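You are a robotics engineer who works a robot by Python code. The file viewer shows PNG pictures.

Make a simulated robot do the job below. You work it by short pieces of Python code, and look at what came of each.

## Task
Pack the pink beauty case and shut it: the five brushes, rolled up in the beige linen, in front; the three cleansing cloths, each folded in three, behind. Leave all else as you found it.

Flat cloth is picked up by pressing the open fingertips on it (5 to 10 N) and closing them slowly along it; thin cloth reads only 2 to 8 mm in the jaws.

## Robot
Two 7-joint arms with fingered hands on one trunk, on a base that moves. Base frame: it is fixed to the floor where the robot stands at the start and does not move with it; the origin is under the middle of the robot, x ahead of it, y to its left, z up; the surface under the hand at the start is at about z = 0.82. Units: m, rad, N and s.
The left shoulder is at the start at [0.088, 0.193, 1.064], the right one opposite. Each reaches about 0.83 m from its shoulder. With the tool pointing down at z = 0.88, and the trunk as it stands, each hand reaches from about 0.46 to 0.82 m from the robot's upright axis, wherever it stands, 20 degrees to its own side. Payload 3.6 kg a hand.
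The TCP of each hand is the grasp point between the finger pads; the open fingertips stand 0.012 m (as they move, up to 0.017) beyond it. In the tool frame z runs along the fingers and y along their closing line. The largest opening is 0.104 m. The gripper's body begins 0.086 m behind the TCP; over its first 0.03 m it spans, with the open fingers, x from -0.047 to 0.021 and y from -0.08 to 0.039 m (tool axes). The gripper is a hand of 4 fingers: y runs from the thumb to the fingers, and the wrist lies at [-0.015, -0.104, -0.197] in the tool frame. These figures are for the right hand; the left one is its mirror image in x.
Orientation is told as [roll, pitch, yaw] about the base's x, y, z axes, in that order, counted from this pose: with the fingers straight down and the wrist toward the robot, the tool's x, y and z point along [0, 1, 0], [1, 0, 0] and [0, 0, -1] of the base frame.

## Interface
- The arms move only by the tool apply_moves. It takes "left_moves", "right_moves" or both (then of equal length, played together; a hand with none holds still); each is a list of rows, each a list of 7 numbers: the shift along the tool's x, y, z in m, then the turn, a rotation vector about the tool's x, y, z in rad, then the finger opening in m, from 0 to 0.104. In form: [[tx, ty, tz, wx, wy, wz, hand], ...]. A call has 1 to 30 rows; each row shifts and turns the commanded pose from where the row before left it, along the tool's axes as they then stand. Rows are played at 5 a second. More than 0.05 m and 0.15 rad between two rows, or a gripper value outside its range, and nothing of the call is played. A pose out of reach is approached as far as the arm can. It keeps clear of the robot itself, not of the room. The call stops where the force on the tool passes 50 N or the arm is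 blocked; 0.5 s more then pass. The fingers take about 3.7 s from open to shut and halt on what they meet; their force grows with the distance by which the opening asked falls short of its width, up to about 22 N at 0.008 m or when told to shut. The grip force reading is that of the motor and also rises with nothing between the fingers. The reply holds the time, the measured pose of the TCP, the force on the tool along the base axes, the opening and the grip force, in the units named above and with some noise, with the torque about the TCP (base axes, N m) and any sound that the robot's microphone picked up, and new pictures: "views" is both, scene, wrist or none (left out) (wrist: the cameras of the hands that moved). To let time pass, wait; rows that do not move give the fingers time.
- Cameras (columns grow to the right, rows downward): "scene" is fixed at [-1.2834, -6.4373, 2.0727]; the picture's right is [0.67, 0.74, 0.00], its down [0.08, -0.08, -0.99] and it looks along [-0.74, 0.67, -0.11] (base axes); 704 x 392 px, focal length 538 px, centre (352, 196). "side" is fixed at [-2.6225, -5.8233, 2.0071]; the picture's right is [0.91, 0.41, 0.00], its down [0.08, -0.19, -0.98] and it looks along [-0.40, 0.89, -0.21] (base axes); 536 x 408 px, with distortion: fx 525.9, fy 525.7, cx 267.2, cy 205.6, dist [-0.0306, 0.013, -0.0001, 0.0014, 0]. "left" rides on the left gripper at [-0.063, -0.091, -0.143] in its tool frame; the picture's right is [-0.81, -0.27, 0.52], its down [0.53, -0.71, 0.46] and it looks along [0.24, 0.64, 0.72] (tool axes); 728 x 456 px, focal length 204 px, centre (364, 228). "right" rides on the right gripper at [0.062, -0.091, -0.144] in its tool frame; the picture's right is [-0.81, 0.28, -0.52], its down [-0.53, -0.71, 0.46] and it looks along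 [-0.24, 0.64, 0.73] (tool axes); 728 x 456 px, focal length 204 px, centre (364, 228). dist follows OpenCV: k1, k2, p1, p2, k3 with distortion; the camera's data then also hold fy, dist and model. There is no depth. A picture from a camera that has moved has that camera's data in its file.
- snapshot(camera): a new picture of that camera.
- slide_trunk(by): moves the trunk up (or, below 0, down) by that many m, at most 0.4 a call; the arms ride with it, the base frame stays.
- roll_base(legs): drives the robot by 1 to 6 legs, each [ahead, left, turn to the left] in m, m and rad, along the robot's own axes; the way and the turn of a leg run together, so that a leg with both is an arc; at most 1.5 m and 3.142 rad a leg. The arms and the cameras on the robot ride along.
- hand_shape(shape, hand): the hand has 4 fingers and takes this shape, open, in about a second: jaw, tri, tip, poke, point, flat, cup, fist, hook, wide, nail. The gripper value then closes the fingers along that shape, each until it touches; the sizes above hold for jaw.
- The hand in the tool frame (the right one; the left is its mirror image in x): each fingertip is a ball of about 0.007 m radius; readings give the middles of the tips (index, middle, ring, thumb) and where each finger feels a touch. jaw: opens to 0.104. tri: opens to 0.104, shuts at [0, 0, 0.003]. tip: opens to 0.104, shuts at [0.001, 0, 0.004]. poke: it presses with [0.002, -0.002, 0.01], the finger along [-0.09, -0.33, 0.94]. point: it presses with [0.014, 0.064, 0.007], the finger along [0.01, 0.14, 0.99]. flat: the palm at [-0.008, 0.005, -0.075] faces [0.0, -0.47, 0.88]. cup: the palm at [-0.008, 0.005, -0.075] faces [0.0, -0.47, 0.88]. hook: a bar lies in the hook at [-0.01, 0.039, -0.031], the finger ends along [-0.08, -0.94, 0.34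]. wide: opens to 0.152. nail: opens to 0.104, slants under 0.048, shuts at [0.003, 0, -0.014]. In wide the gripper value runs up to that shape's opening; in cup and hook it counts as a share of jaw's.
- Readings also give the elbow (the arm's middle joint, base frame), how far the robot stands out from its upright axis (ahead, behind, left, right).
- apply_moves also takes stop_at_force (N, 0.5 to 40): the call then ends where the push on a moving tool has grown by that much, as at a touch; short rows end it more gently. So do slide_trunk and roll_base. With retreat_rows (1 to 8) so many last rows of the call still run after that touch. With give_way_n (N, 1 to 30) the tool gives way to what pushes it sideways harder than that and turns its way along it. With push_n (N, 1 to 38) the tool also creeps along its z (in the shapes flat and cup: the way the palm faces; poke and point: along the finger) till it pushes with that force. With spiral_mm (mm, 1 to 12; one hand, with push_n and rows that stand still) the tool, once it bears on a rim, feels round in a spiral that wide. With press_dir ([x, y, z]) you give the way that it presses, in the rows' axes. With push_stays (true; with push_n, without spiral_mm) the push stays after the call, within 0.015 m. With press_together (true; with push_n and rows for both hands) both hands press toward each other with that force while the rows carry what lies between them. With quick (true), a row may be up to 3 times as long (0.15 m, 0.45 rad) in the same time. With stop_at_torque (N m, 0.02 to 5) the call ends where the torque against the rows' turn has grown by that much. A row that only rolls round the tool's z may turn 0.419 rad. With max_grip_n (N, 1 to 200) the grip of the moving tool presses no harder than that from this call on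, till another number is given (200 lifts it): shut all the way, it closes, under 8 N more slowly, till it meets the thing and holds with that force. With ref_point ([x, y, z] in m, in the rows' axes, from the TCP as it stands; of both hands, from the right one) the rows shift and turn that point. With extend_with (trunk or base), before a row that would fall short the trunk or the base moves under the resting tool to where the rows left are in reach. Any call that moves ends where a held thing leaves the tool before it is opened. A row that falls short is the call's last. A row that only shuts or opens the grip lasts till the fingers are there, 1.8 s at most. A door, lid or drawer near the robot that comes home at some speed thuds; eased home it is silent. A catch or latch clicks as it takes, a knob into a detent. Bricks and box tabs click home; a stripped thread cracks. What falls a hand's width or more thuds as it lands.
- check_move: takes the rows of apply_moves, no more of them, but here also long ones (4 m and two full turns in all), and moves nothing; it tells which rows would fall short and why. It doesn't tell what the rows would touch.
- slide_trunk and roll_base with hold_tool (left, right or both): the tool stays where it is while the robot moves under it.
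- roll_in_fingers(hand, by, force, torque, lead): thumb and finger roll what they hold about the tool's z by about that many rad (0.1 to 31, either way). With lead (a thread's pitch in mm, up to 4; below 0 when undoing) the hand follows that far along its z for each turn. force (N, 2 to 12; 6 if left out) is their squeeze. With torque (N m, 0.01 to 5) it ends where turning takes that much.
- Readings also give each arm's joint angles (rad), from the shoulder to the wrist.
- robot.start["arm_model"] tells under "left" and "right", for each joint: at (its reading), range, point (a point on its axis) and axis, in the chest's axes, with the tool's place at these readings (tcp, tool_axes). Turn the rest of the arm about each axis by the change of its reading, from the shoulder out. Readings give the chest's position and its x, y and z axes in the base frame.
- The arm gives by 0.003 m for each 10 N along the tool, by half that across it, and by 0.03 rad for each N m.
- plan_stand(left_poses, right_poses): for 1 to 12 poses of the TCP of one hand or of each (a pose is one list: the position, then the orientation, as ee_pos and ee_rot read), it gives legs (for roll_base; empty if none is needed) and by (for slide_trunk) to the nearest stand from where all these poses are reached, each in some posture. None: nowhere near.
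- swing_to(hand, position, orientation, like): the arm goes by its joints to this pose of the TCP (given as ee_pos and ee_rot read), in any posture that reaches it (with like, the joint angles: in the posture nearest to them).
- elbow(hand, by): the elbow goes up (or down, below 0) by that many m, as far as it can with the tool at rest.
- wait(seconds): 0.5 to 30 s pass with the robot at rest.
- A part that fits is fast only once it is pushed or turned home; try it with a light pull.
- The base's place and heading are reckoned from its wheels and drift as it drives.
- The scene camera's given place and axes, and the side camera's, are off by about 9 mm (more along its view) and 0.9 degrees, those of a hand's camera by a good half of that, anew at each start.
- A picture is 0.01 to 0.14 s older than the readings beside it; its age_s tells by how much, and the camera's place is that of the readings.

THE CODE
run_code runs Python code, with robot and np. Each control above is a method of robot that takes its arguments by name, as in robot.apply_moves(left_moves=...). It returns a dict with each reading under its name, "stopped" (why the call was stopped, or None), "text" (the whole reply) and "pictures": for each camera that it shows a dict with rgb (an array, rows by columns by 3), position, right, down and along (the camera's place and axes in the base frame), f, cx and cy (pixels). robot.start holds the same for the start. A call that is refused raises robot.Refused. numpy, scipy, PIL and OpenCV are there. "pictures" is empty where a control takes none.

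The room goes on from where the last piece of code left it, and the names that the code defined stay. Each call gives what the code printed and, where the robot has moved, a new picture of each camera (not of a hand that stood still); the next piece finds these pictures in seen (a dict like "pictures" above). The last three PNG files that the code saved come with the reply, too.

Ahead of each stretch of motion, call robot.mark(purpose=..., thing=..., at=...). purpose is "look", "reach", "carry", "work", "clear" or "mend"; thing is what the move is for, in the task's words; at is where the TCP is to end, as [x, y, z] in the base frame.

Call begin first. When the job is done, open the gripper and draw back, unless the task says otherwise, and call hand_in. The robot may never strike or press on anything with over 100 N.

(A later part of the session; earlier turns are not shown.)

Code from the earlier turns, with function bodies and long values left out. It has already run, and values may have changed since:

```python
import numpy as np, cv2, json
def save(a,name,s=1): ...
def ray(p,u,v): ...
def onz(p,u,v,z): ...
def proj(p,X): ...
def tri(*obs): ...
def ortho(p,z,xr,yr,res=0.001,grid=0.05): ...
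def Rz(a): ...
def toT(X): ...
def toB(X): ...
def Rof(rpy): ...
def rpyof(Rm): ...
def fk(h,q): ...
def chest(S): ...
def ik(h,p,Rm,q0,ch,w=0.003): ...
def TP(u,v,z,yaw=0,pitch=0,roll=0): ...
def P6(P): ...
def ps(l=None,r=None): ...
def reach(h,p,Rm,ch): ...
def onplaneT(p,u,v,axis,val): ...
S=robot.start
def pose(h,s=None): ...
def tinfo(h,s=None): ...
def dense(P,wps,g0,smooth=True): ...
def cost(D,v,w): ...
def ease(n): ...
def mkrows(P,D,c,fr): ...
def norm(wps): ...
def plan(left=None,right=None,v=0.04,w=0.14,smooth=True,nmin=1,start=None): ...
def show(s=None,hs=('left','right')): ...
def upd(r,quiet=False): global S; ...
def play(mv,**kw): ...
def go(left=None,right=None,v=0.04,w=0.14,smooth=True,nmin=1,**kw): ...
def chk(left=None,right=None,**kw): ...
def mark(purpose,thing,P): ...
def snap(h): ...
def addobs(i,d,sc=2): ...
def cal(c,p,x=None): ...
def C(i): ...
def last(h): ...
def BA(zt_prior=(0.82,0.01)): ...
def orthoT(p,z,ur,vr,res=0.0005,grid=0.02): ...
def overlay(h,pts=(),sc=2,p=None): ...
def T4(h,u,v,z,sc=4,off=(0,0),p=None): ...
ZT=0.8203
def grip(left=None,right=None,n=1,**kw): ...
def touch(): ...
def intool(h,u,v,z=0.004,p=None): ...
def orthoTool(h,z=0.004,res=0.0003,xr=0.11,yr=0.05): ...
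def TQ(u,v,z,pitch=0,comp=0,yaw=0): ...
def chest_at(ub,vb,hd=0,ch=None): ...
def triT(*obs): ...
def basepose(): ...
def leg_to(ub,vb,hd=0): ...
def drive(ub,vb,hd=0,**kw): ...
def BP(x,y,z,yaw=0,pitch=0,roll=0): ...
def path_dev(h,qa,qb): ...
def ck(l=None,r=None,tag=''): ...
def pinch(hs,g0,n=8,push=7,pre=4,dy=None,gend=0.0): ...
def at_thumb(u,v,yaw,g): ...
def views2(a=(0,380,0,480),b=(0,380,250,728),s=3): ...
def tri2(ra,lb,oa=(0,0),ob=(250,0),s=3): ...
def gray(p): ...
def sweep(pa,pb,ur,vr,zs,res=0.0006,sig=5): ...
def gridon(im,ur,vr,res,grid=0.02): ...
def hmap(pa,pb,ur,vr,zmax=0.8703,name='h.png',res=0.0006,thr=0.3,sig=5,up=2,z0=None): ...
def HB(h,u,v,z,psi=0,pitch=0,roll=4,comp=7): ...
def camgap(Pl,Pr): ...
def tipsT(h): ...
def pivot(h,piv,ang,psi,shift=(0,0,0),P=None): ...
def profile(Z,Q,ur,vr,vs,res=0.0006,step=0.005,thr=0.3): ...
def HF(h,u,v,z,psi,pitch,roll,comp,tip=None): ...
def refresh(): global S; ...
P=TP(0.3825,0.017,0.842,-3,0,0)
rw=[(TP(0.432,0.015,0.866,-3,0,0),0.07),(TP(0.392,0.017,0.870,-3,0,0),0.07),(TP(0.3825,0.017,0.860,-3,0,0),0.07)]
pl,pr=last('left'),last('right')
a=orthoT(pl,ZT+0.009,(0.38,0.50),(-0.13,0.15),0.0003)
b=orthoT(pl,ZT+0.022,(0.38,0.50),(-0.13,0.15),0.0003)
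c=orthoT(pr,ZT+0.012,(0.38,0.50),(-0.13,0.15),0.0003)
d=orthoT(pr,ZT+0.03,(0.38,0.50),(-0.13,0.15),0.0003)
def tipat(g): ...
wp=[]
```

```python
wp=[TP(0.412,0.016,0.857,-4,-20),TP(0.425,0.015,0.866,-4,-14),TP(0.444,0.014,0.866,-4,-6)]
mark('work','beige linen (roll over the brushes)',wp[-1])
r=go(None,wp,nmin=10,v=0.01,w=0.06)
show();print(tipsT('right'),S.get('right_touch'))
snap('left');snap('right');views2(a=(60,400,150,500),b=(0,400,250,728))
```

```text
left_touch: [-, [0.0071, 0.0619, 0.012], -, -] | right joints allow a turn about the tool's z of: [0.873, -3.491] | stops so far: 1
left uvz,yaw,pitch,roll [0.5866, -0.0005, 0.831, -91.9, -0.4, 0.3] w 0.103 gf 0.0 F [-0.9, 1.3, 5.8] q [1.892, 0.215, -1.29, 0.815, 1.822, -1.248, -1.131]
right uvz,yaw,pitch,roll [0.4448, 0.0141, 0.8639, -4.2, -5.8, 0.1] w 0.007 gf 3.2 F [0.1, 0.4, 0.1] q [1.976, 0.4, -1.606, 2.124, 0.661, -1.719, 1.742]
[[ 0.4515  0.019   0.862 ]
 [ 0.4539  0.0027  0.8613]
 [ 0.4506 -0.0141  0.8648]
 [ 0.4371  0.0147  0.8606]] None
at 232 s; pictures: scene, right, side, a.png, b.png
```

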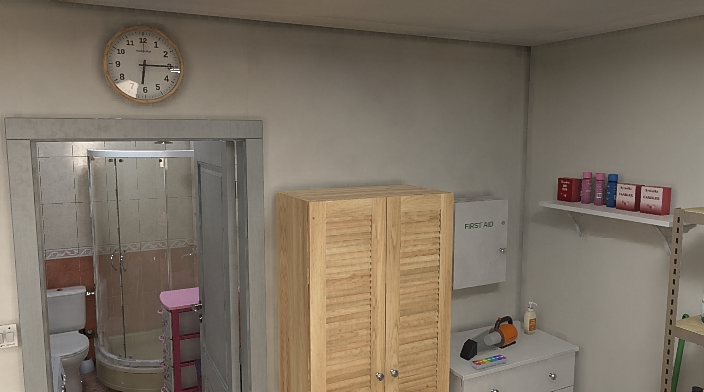

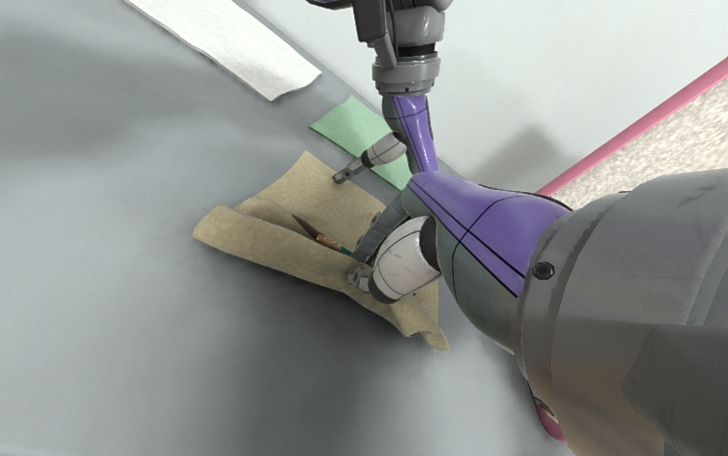

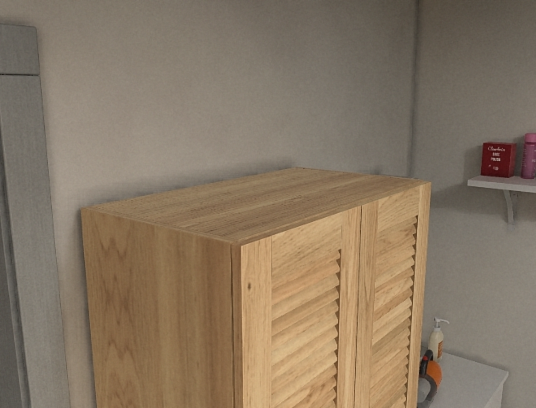

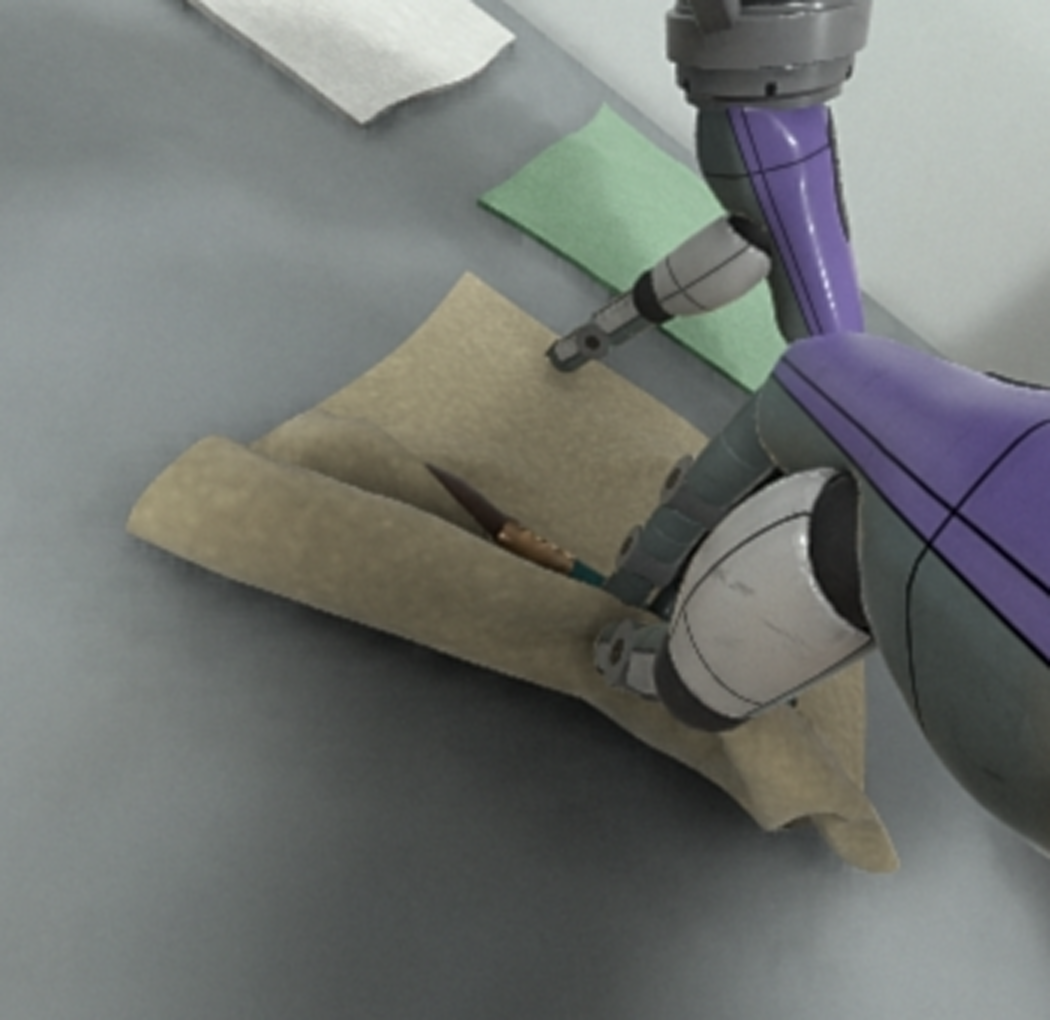

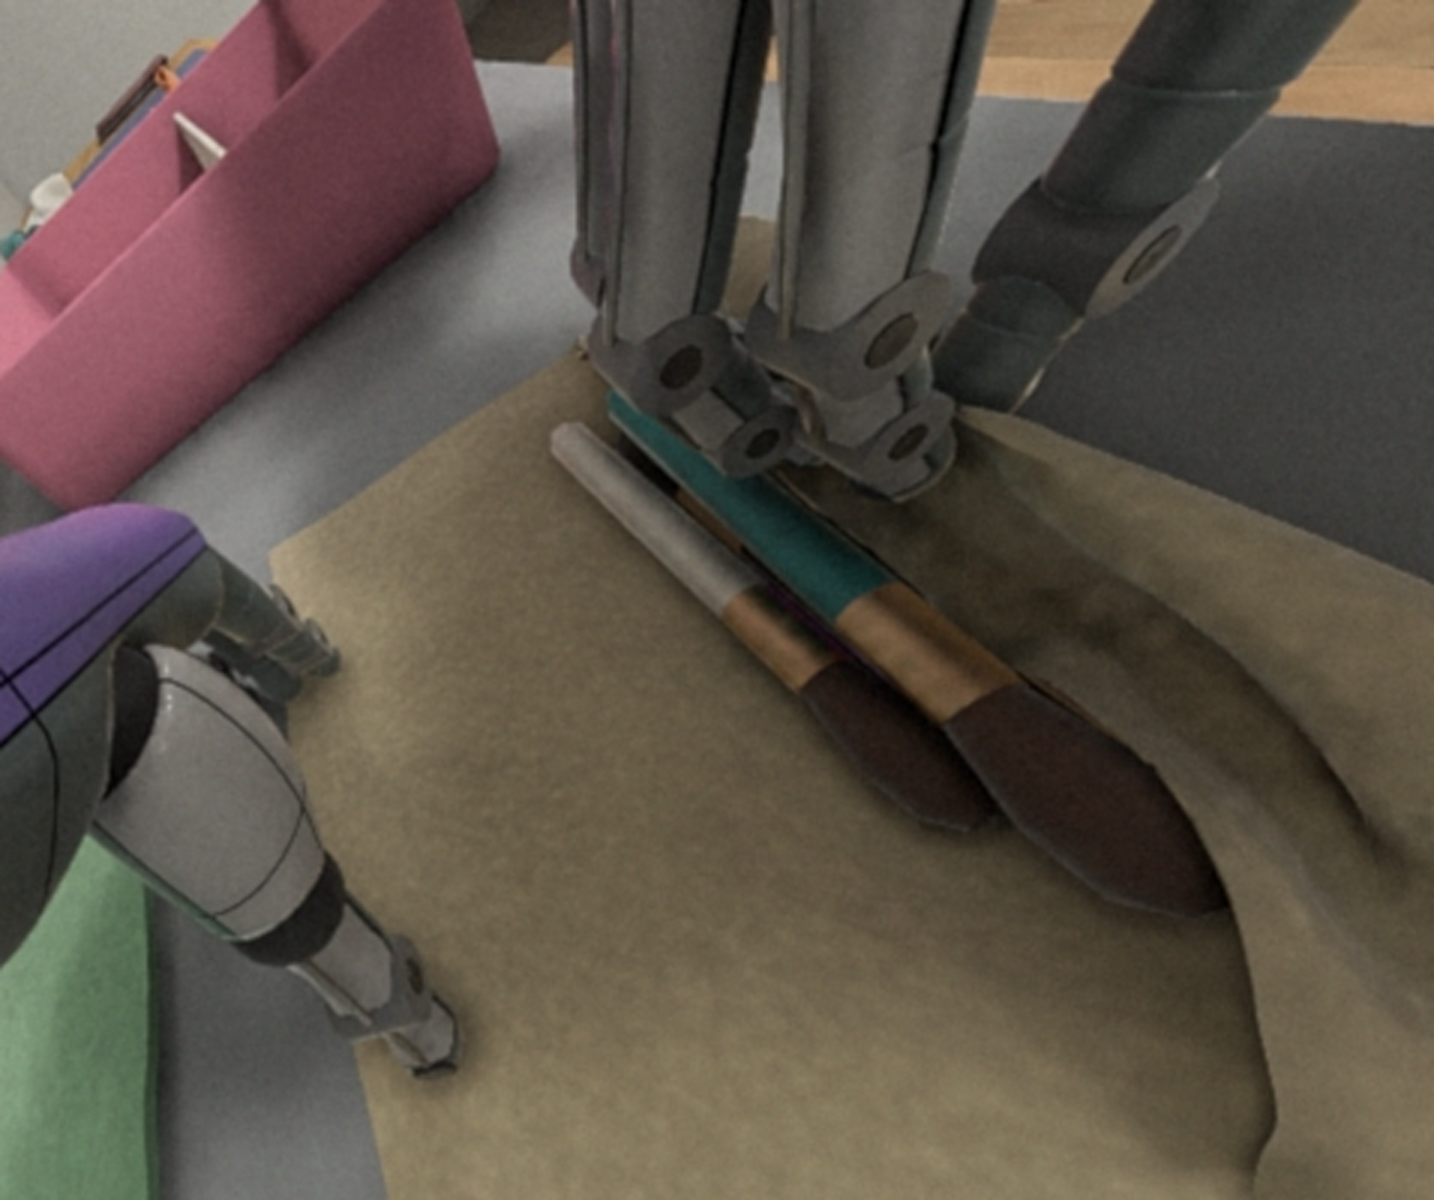

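```python
wp=[(TP(0.446,0.014,0.876,-4,-4),0.0),(TP(0.452,0.014,0.887,-4,0),0.0)]
mark('work','beige linen (roll over the brushes)',wp[-1][0])
r=grip(None,0.0,max_grip_n=14)
r=go(None,wp,nmin=6,v=0.01,w=0.06)
show();print(tipsT('right'),S.get('right_touch'))
snap('left');snap('right');views2(a=(60,400,150,500),b=(0,400,250,728))
```

```text
left_touch: [-, [0.0074, 0.0621, 0.0129], -, -] | right joints allow a turn about the tool's z of: [0.873, -3.491] | stops so far: 1
   right joints allow a turn about the tool's z of: [0.698, -3.491] | stops so far: 1
left uvz,yaw,pitch,roll [0.5869, -0.0007, 0.8316, -91.9, -0.4, 0.2] w 0.103 gf 0.0 F [-1.3, 1.7, 5.1] q [1.895, 0.213, -1.29, 0.812, 1.822, -1.251, -1.131]
right uvz,yaw,pitch,roll [0.4521, 0.0134, 0.8876, -3.9, 0.3, 0.1] w 0.0004 gf 14.7 F [0.1, 0.3, -0.3] q [2.028, 0.408, -1.522, 2.053, 0.846, -1.688, 1.648]
[[ 0.4585  0.0202  0.8836]
 [ 0.458   0.002   0.884 ]
 [ 0.4556 -0.0147  0.8881]
 [ 0.4474  0.0144  0.886 ]] None
at 235 s; pictures: scene, right, side, a.png, b.png
```

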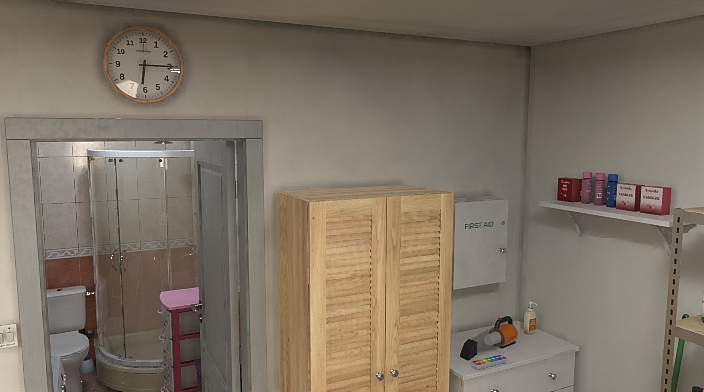

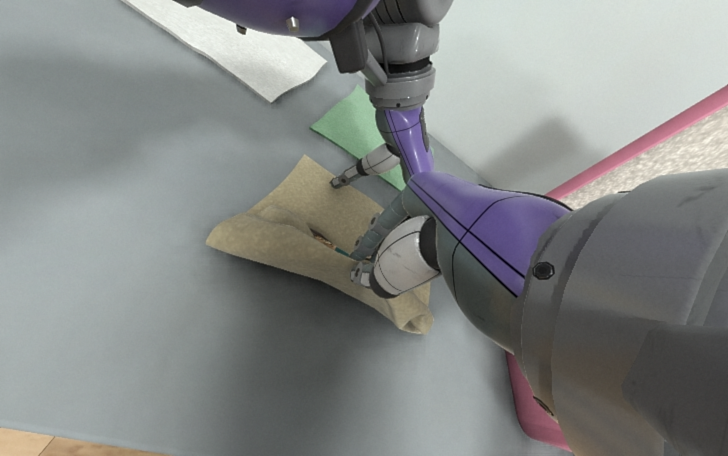

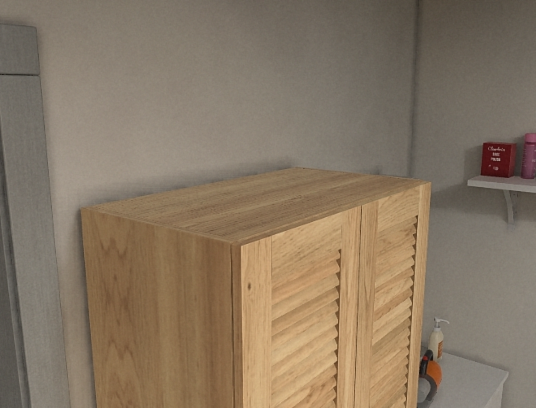

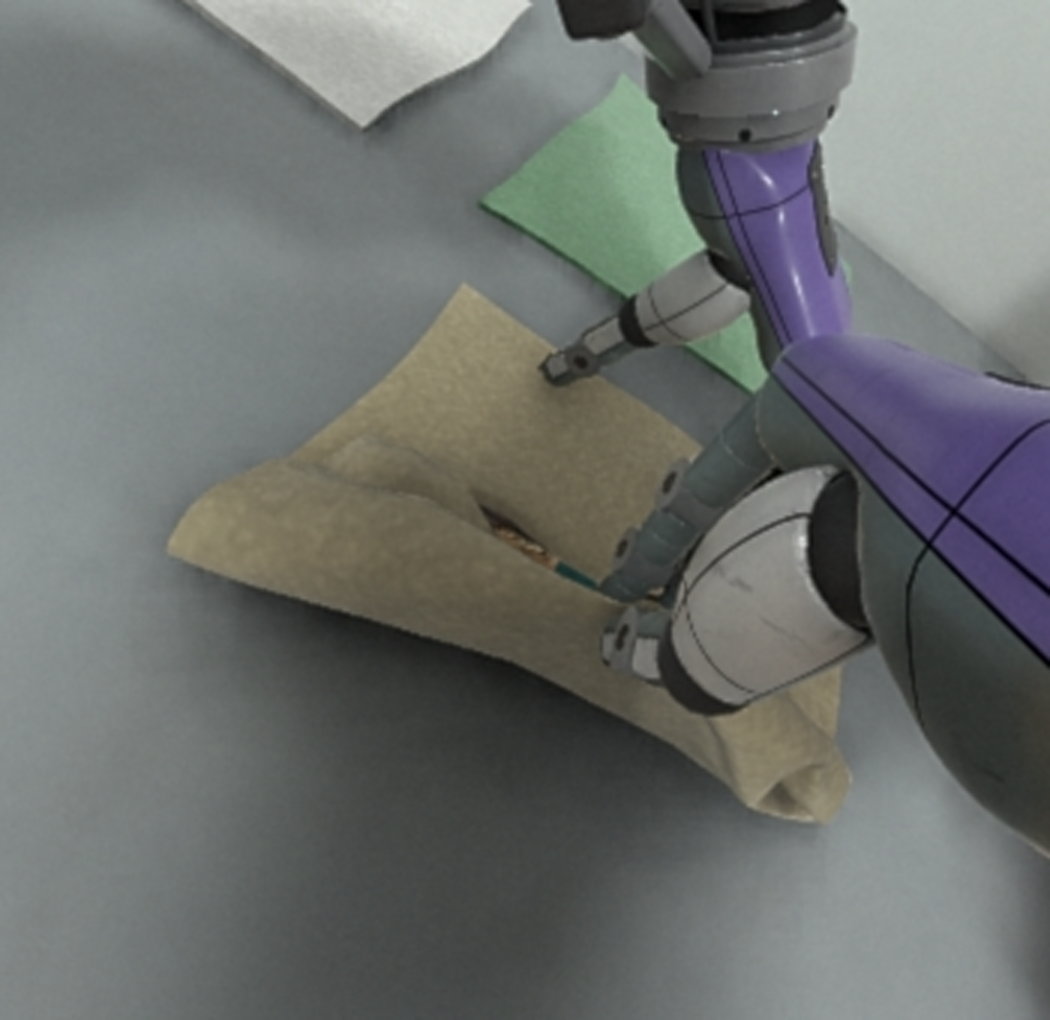

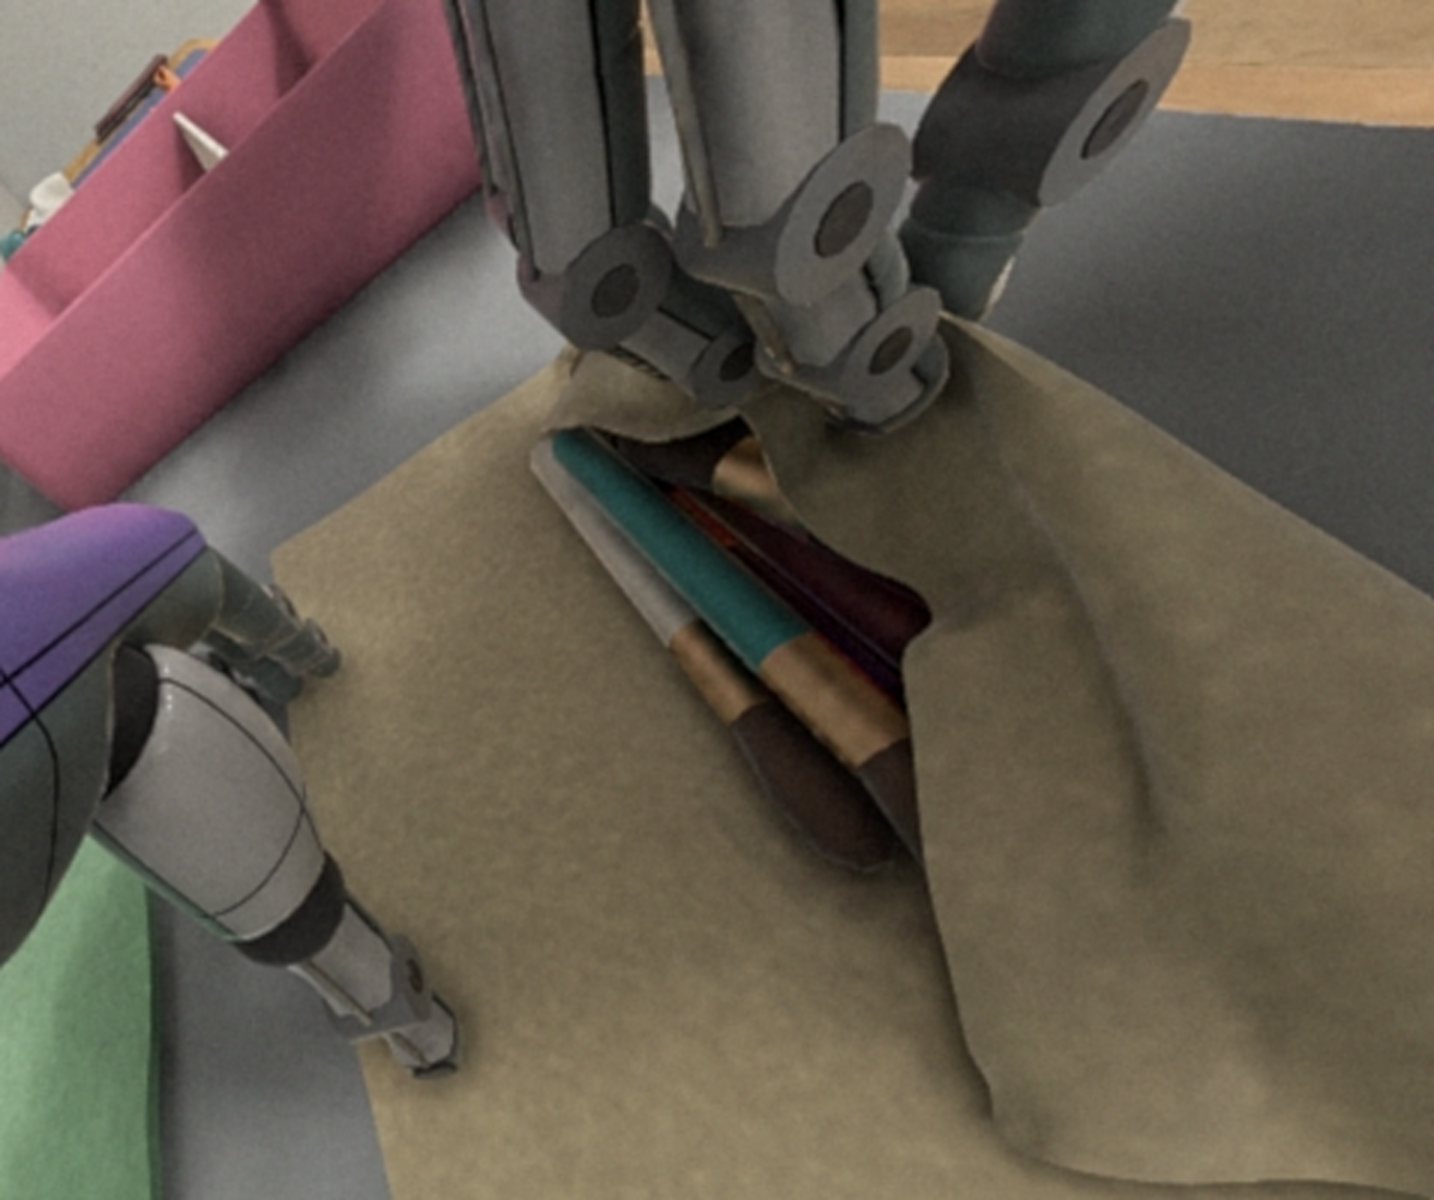

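```python
pl,pr=last('left'),last('right')
def rayT(p,px,py):
    d=p['along']+np.array(p['right'])*(px-p['cx'])/p['f']+np.array(p['down'])*(py-p['cy'])/p['f'];return toT(p['position']),toT(d)
for x,y in[(750,425),(785,495),(830,545),(930,610),(905,660),(925,860),(990,1110)]:
    o,d=rayT(pl,250+x/3,y/3)
    print((x,y),[ (np.round((o+d*(ZT+h-o[2])/d[2])[:2],3).tolist(),h) for h in(0.02,0.03,0.04,0.05)])
a=orthoT(pl,ZT+0.009,(0.40,0.53),(-0.13,0.15),0.0003);b=orthoT(pl,ZT+0.022,(0.40,0.53),(-0.13,0.15),0.0003);c=orthoT(pr,ZT+0.008,(0.40,0.53),(-0.13,0.15),0.0003);d=orthoT(pr,ZT+0.025,(0.40,0.53),(-0.13,0.15),0.0003)
save(np.vstack([np.hstack([a,b]),np.hstack([c,d])]),'a.png')
```

```text
(750, 425) [([0.445, -0.027], 0.02), ([0.452, -0.018], 0.03), ([0.458, -0.009], 0.04), ([0.464, -0.0], 0.05)]
(785, 495) [([0.455, -0.003], 0.02), ([0.46, 0.004], 0.03), ([0.466, 0.011], 0.04), ([0.471, 0.018], 0.05)]
(830, 545) [([0.459, 0.014], 0.02), ([0.464, 0.02], 0.03), ([0.469, 0.025], 0.04), ([0.474, 0.031], 0.05)]
(930, 610) [([0.458, 0.036], 0.02), ([0.464, 0.04], 0.03), ([0.469, 0.044], 0.04), ([0.474, 0.048], 0.05)]
(905, 660) [([0.468, 0.042], 0.02), ([0.473, 0.046], 0.03), ([0.477, 0.049], 0.04), ([0.482, 0.053], 0.05)]
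(925, 860) [([0.491, 0.071], 0.02), ([0.494, 0.073], 0.03), ([0.496, 0.074], 0.04), ([0.499, 0.076], 0.05)]
(990, 1110) [([0.508, 0.101], 0.02), ([0.51, 0.1], 0.03), ([0.511, 0.099], 0.04), ([0.513, 0.098], 0.05)]
at 235 s; pictures: a.png
```

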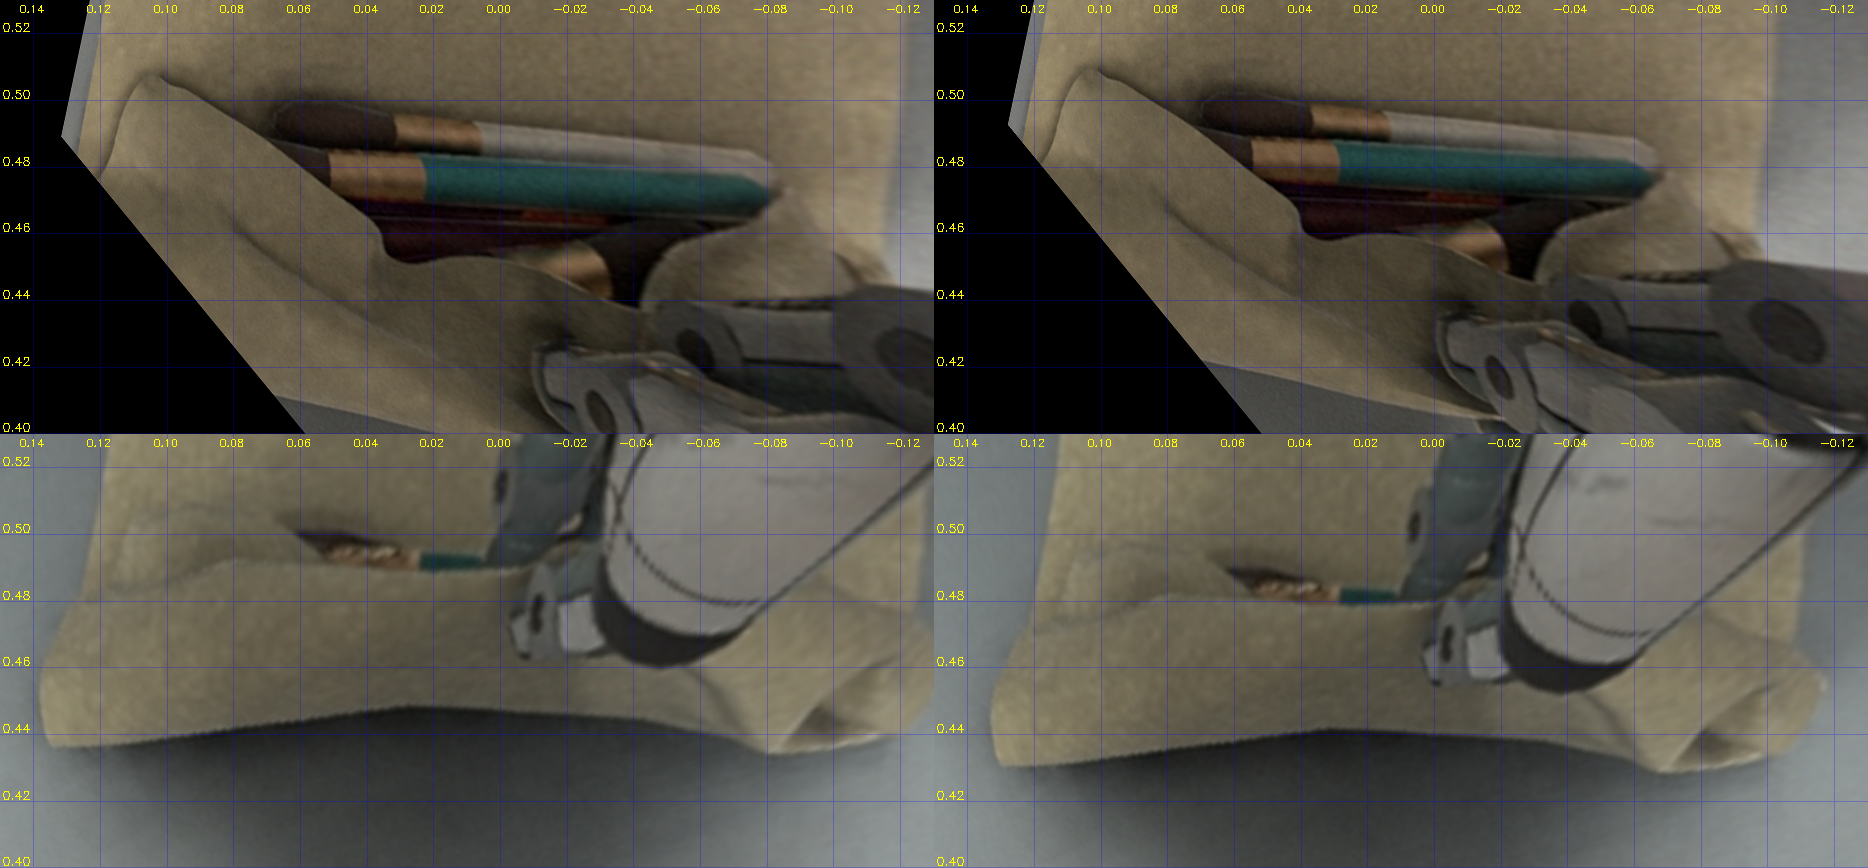

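```python
wp=[TP(0.470,0.013,0.885,-4,1),TP(0.488,0.012,0.877,-4,3),TP(0.501,0.011,0.865,-4,5)]
ck(None,wp,'fw')
mark('work','beige linen (roll over the brushes)',wp[-1])
r=go(None,wp,nmin=9,v=0.01,w=0.06)
show();print(tipsT('right'),S.get('right_touch'))
snap('left');snap('right');views2(a=(60,400,150,500),b=(0,456,250,728))
```

```text
fw | every row is in reach
   right joints allow a turn about the tool's z of: [0.349, -2.793] | stops so far: 1
left uvz,yaw,pitch,roll [0.5866, -0.0002, 0.8313, -91.9, -0.3, 0.2] w 0.103 gf 0.0 F [-0.8, 1.0, 4.8] q [1.894, 0.215, -1.288, 0.817, 1.82, -1.251, -1.127]
right uvz,yaw,pitch,roll [0.5011, 0.0115, 0.8646, -4.3, 5.0, 0.2] w 0.0004 gf 13.7 F [0.3, 0.3, -0.2] q [1.99, 0.386, -1.504, 1.806, 0.885, -1.555, 1.477]
[[ 0.5072  0.0183  0.8601]
 [ 0.5066  0.0001  0.8605]
 [ 0.5044 -0.0166  0.8646]
 [ 0.4962  0.0125  0.8634]] None
at 237 s; pictures: scene, right, side, a.png, b.png
```

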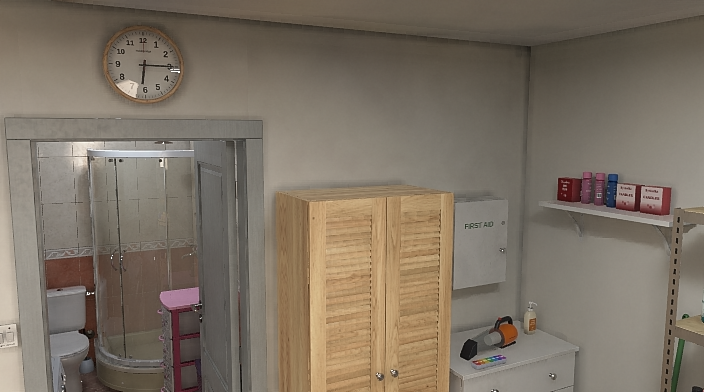

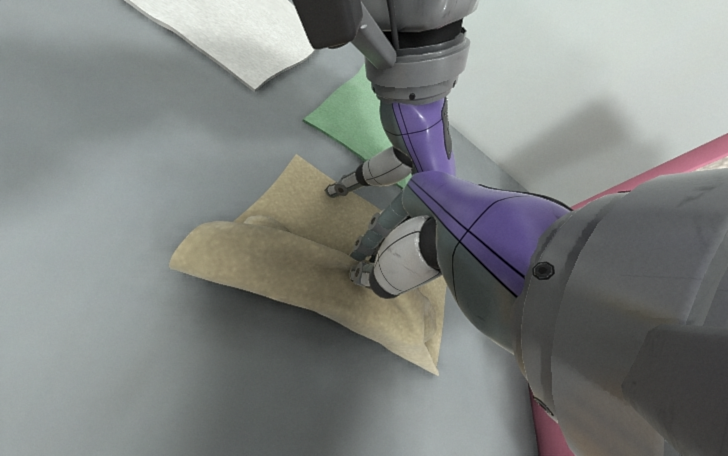

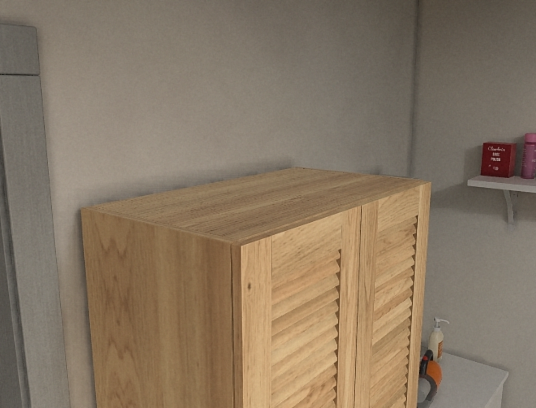

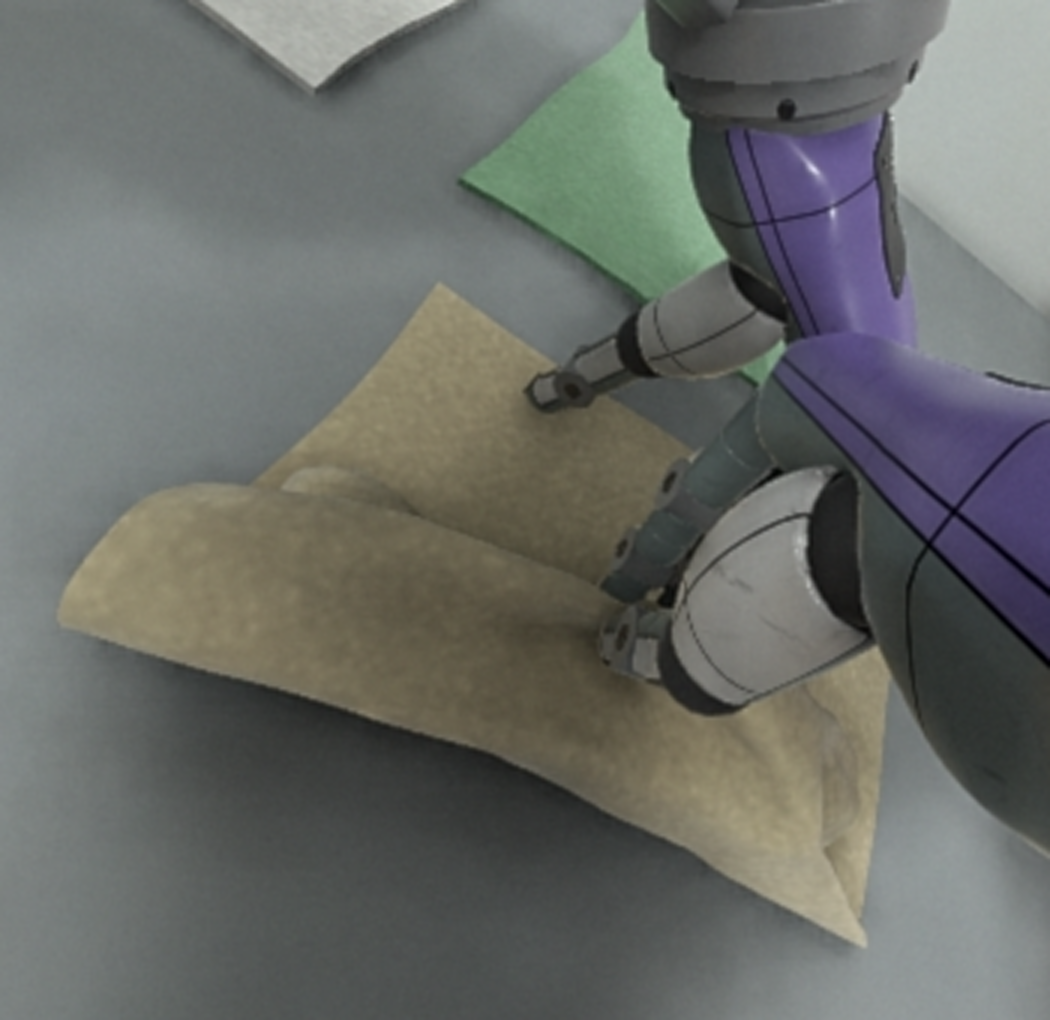

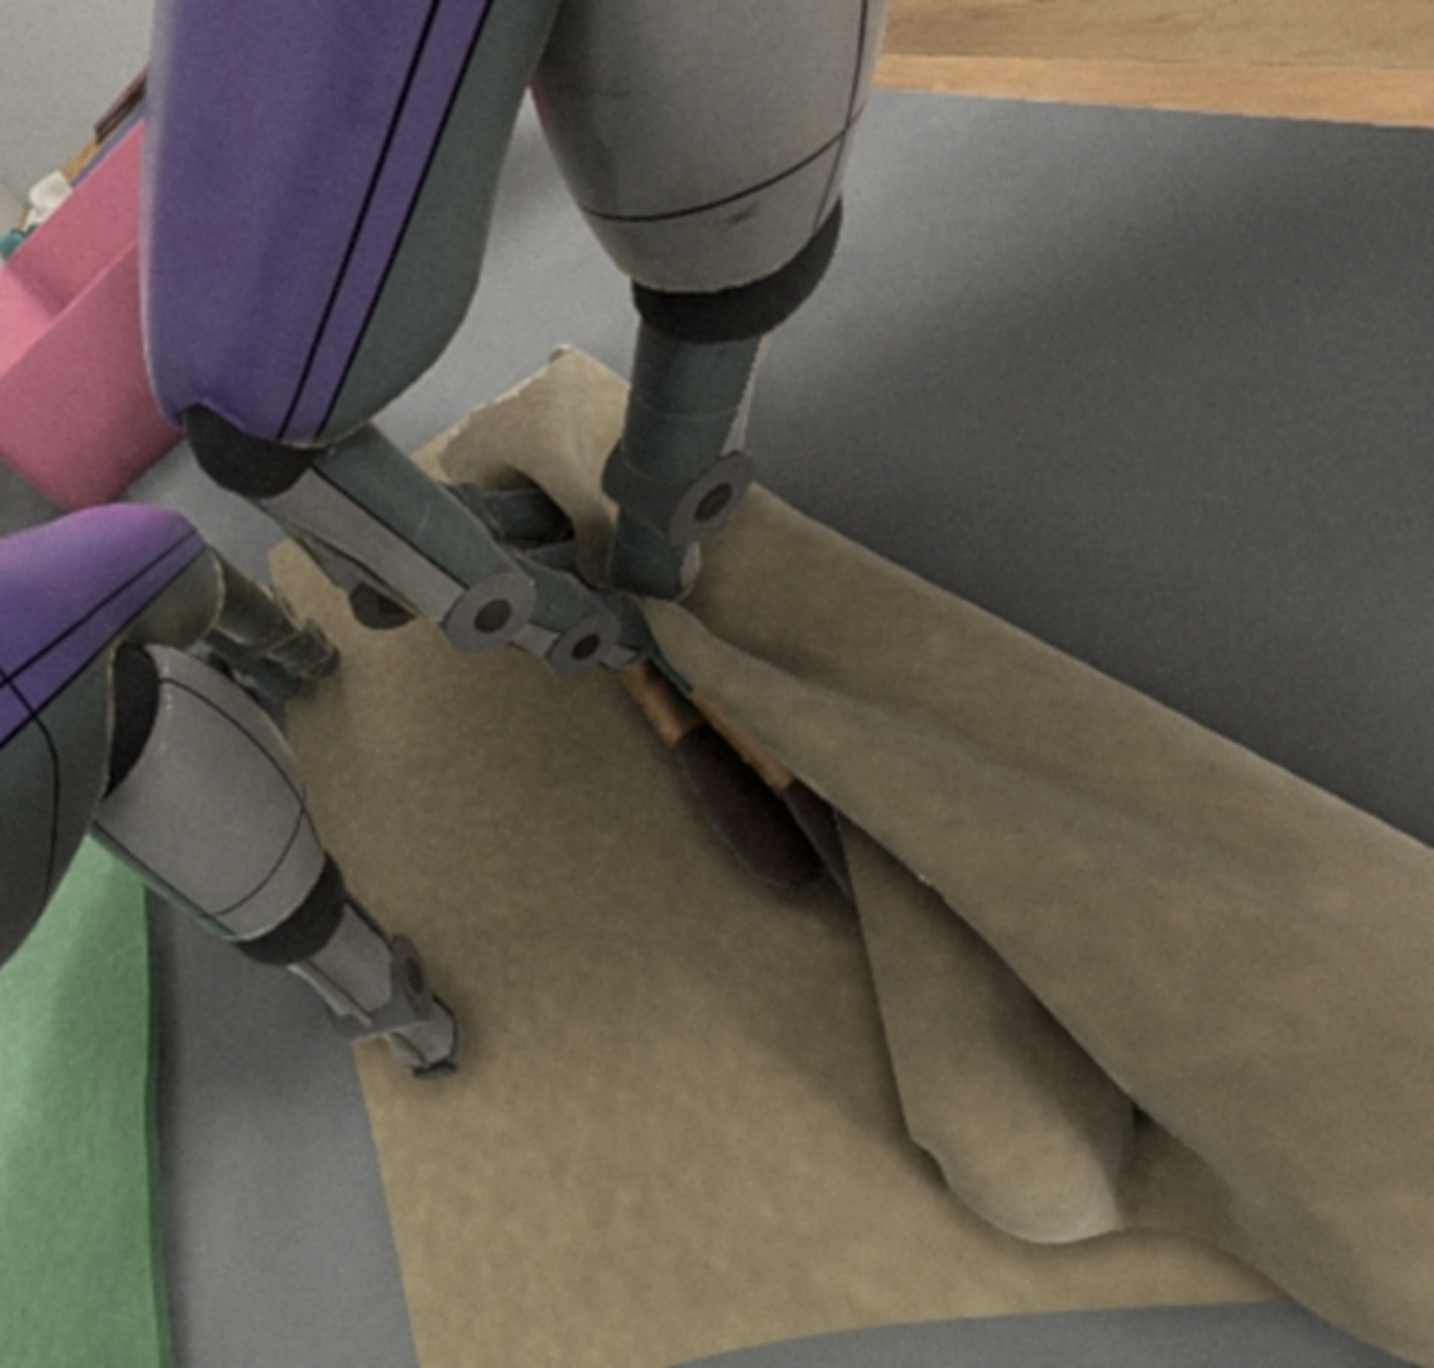

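```python
wp=[TP(0.507,0.011,0.872,-4,-10),TP(0.518,0.010,0.875,-4,-28)]
ck(None,wp,'fw')
mark('work','beige linen (roll over the brushes)',wp[-1])
r=go(None,wp,nmin=7,v=0.01,w=0.10)
show();print(tipsT('right'),S.get('right_touch'))
snap('left');snap('right');views2(a=(60,400,150,500),b=(0,456,250,728))
```

```text
fw | every row is in reach
   right joints allow a turn about the tool's z of: [0.524, -1.571] | stops so far: 1
left uvz,yaw,pitch,roll [0.5866, -0.0003, 0.8309, -91.9, -0.3, 0.2] w 0.1026 gf 0.1 F [-1.0, 0.8, 4.4] q [1.89, 0.213, -1.288, 0.812, 1.82, -1.251, -1.133]
right uvz,yaw,pitch,roll [0.518, 0.0098, 0.8748, -3.6, -28.1, -0.2] w 0.0004 gf 13.9 F [-0.2, -0.1, 0.1] q [1.972, 0.386, -1.761, 2.039, 0.208, -1.663, 1.78]
[[ 0.5256  0.0165  0.874 ]
 [ 0.5234 -0.0019  0.8755]
 [ 0.5207 -0.0182  0.8779]
 [ 0.5146  0.0106  0.8711]] None
at 239 s; pictures: scene, right, side, a.png, b.png
```

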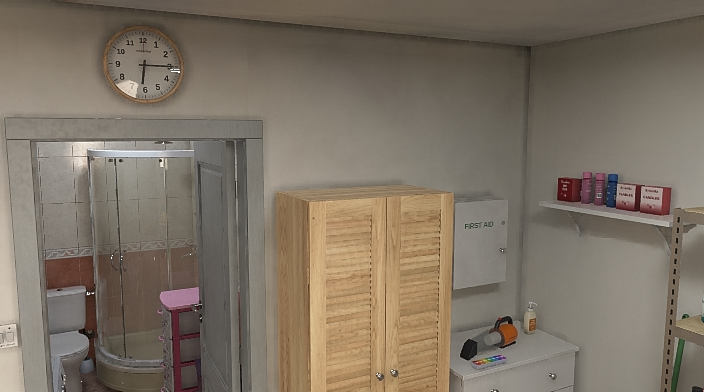

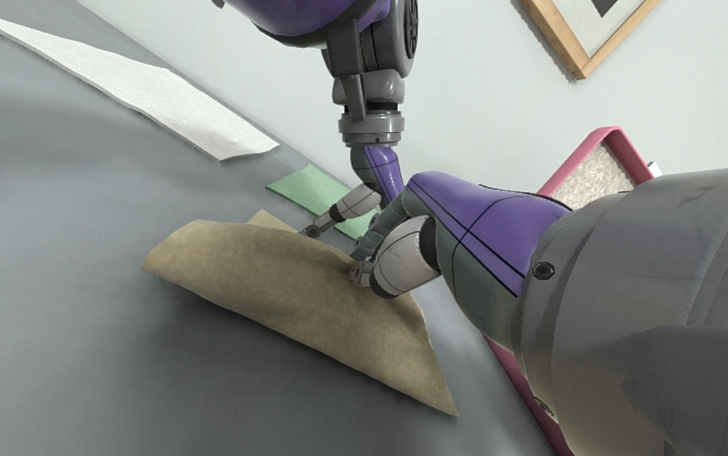

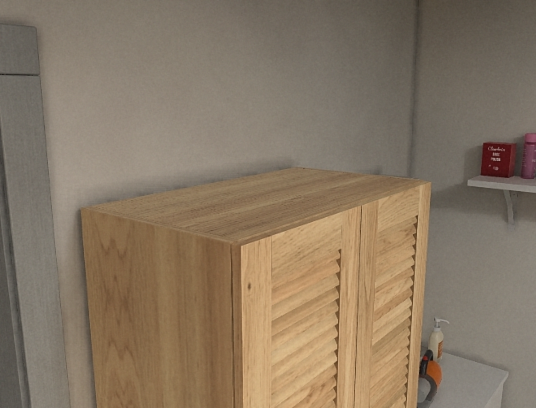

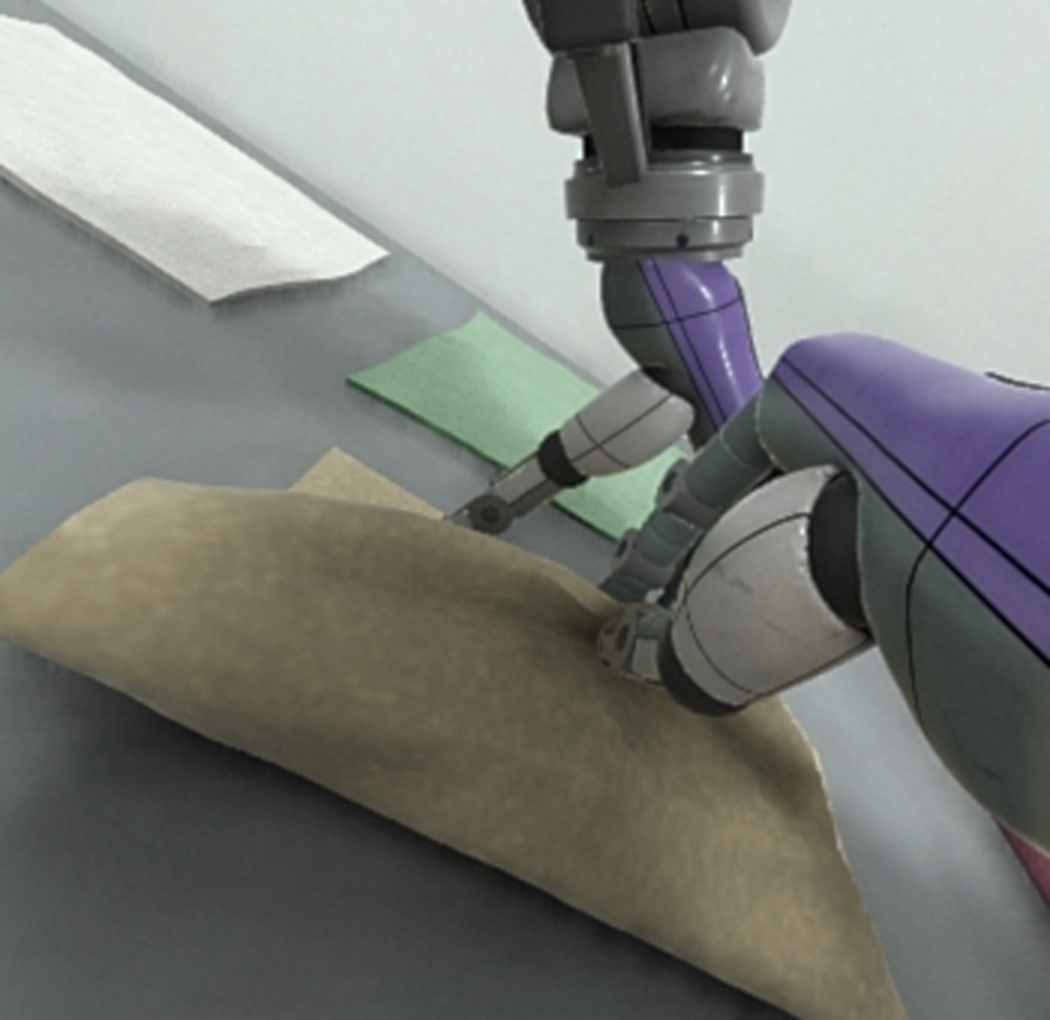

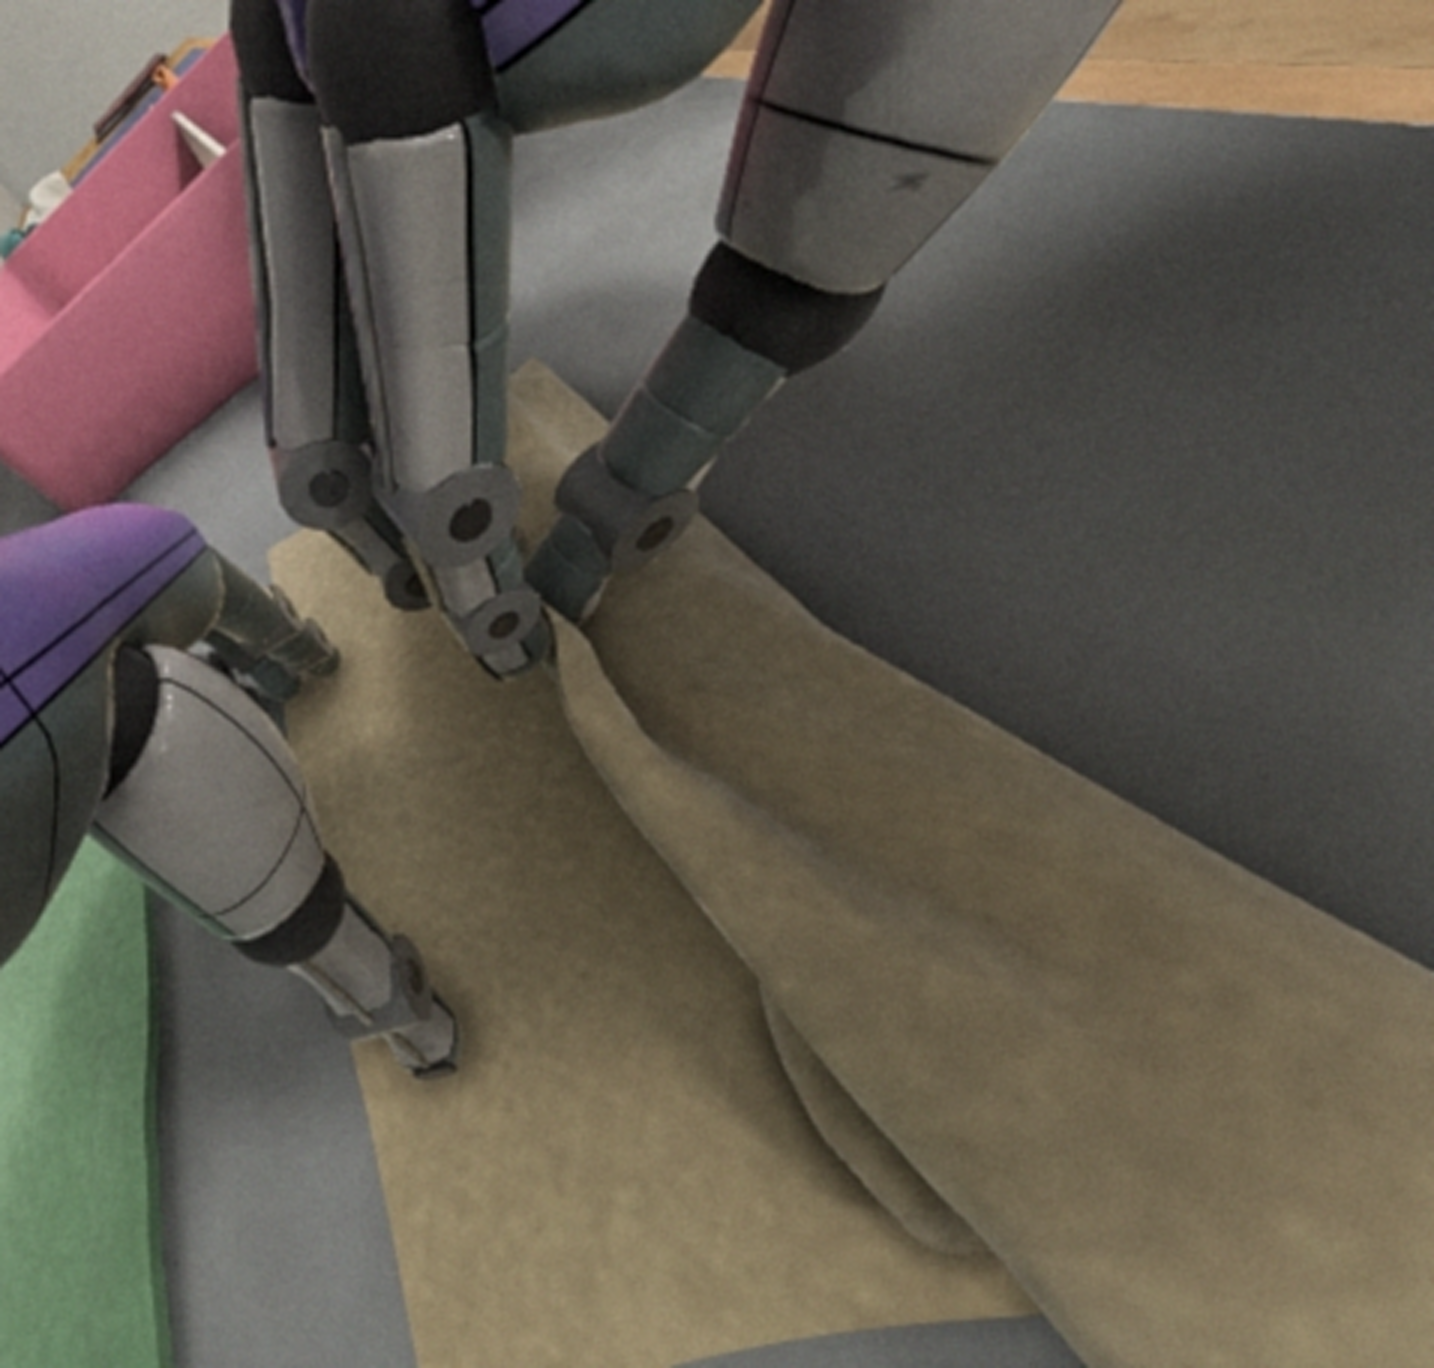

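```python
wp=[TP(0.530,0.009,0.863,-4,-26),TP(0.539,0.009,0.852,-4,-22),TP(0.541,0.009,0.843,-4,-17)]
ck(None,wp,'fw')
mark('work','beige linen (tuck the edge in)',wp[-1])
r=go(None,wp,nmin=8,v=0.008,w=0.10,stop_at_force=4)
show();print(tipsT('right'),S.get('right_touch'))
snap('left');snap('right');views2(a=(60,456,100,500),b=(0,456,250,728))
```

```text
fw | every row is in reach
   right joints allow a turn about the tool's z of: [0.524, -1.222] | stops so far: 1
left uvz,yaw,pitch,roll [0.5867, -0.0004, 0.8311, -91.9, -0.4, 0.3] w 0.103 gf 0.0 F [-1.2, 0.8, 4.7] q [1.892, 0.213, -1.288, 0.813, 1.82, -1.251, -1.131]
right uvz,yaw,pitch,roll [0.5411, 0.009, 0.8439, -4.1, -17.1, -0.1] w 0.0004 gf 13.7 F [0.6, 0.5, 1.0] q [1.962, 0.382, -1.707, 1.868, 0.407, -1.496, 1.689]
[[ 0.5485  0.0157  0.8418]
 [ 0.5468 -0.0032  0.842 ]
 [ 0.5441 -0.0191  0.8461]
 [ 0.5371  0.0099  0.841 ]] None
at 241 s; pictures: scene, right, side, a.png, b.png
```

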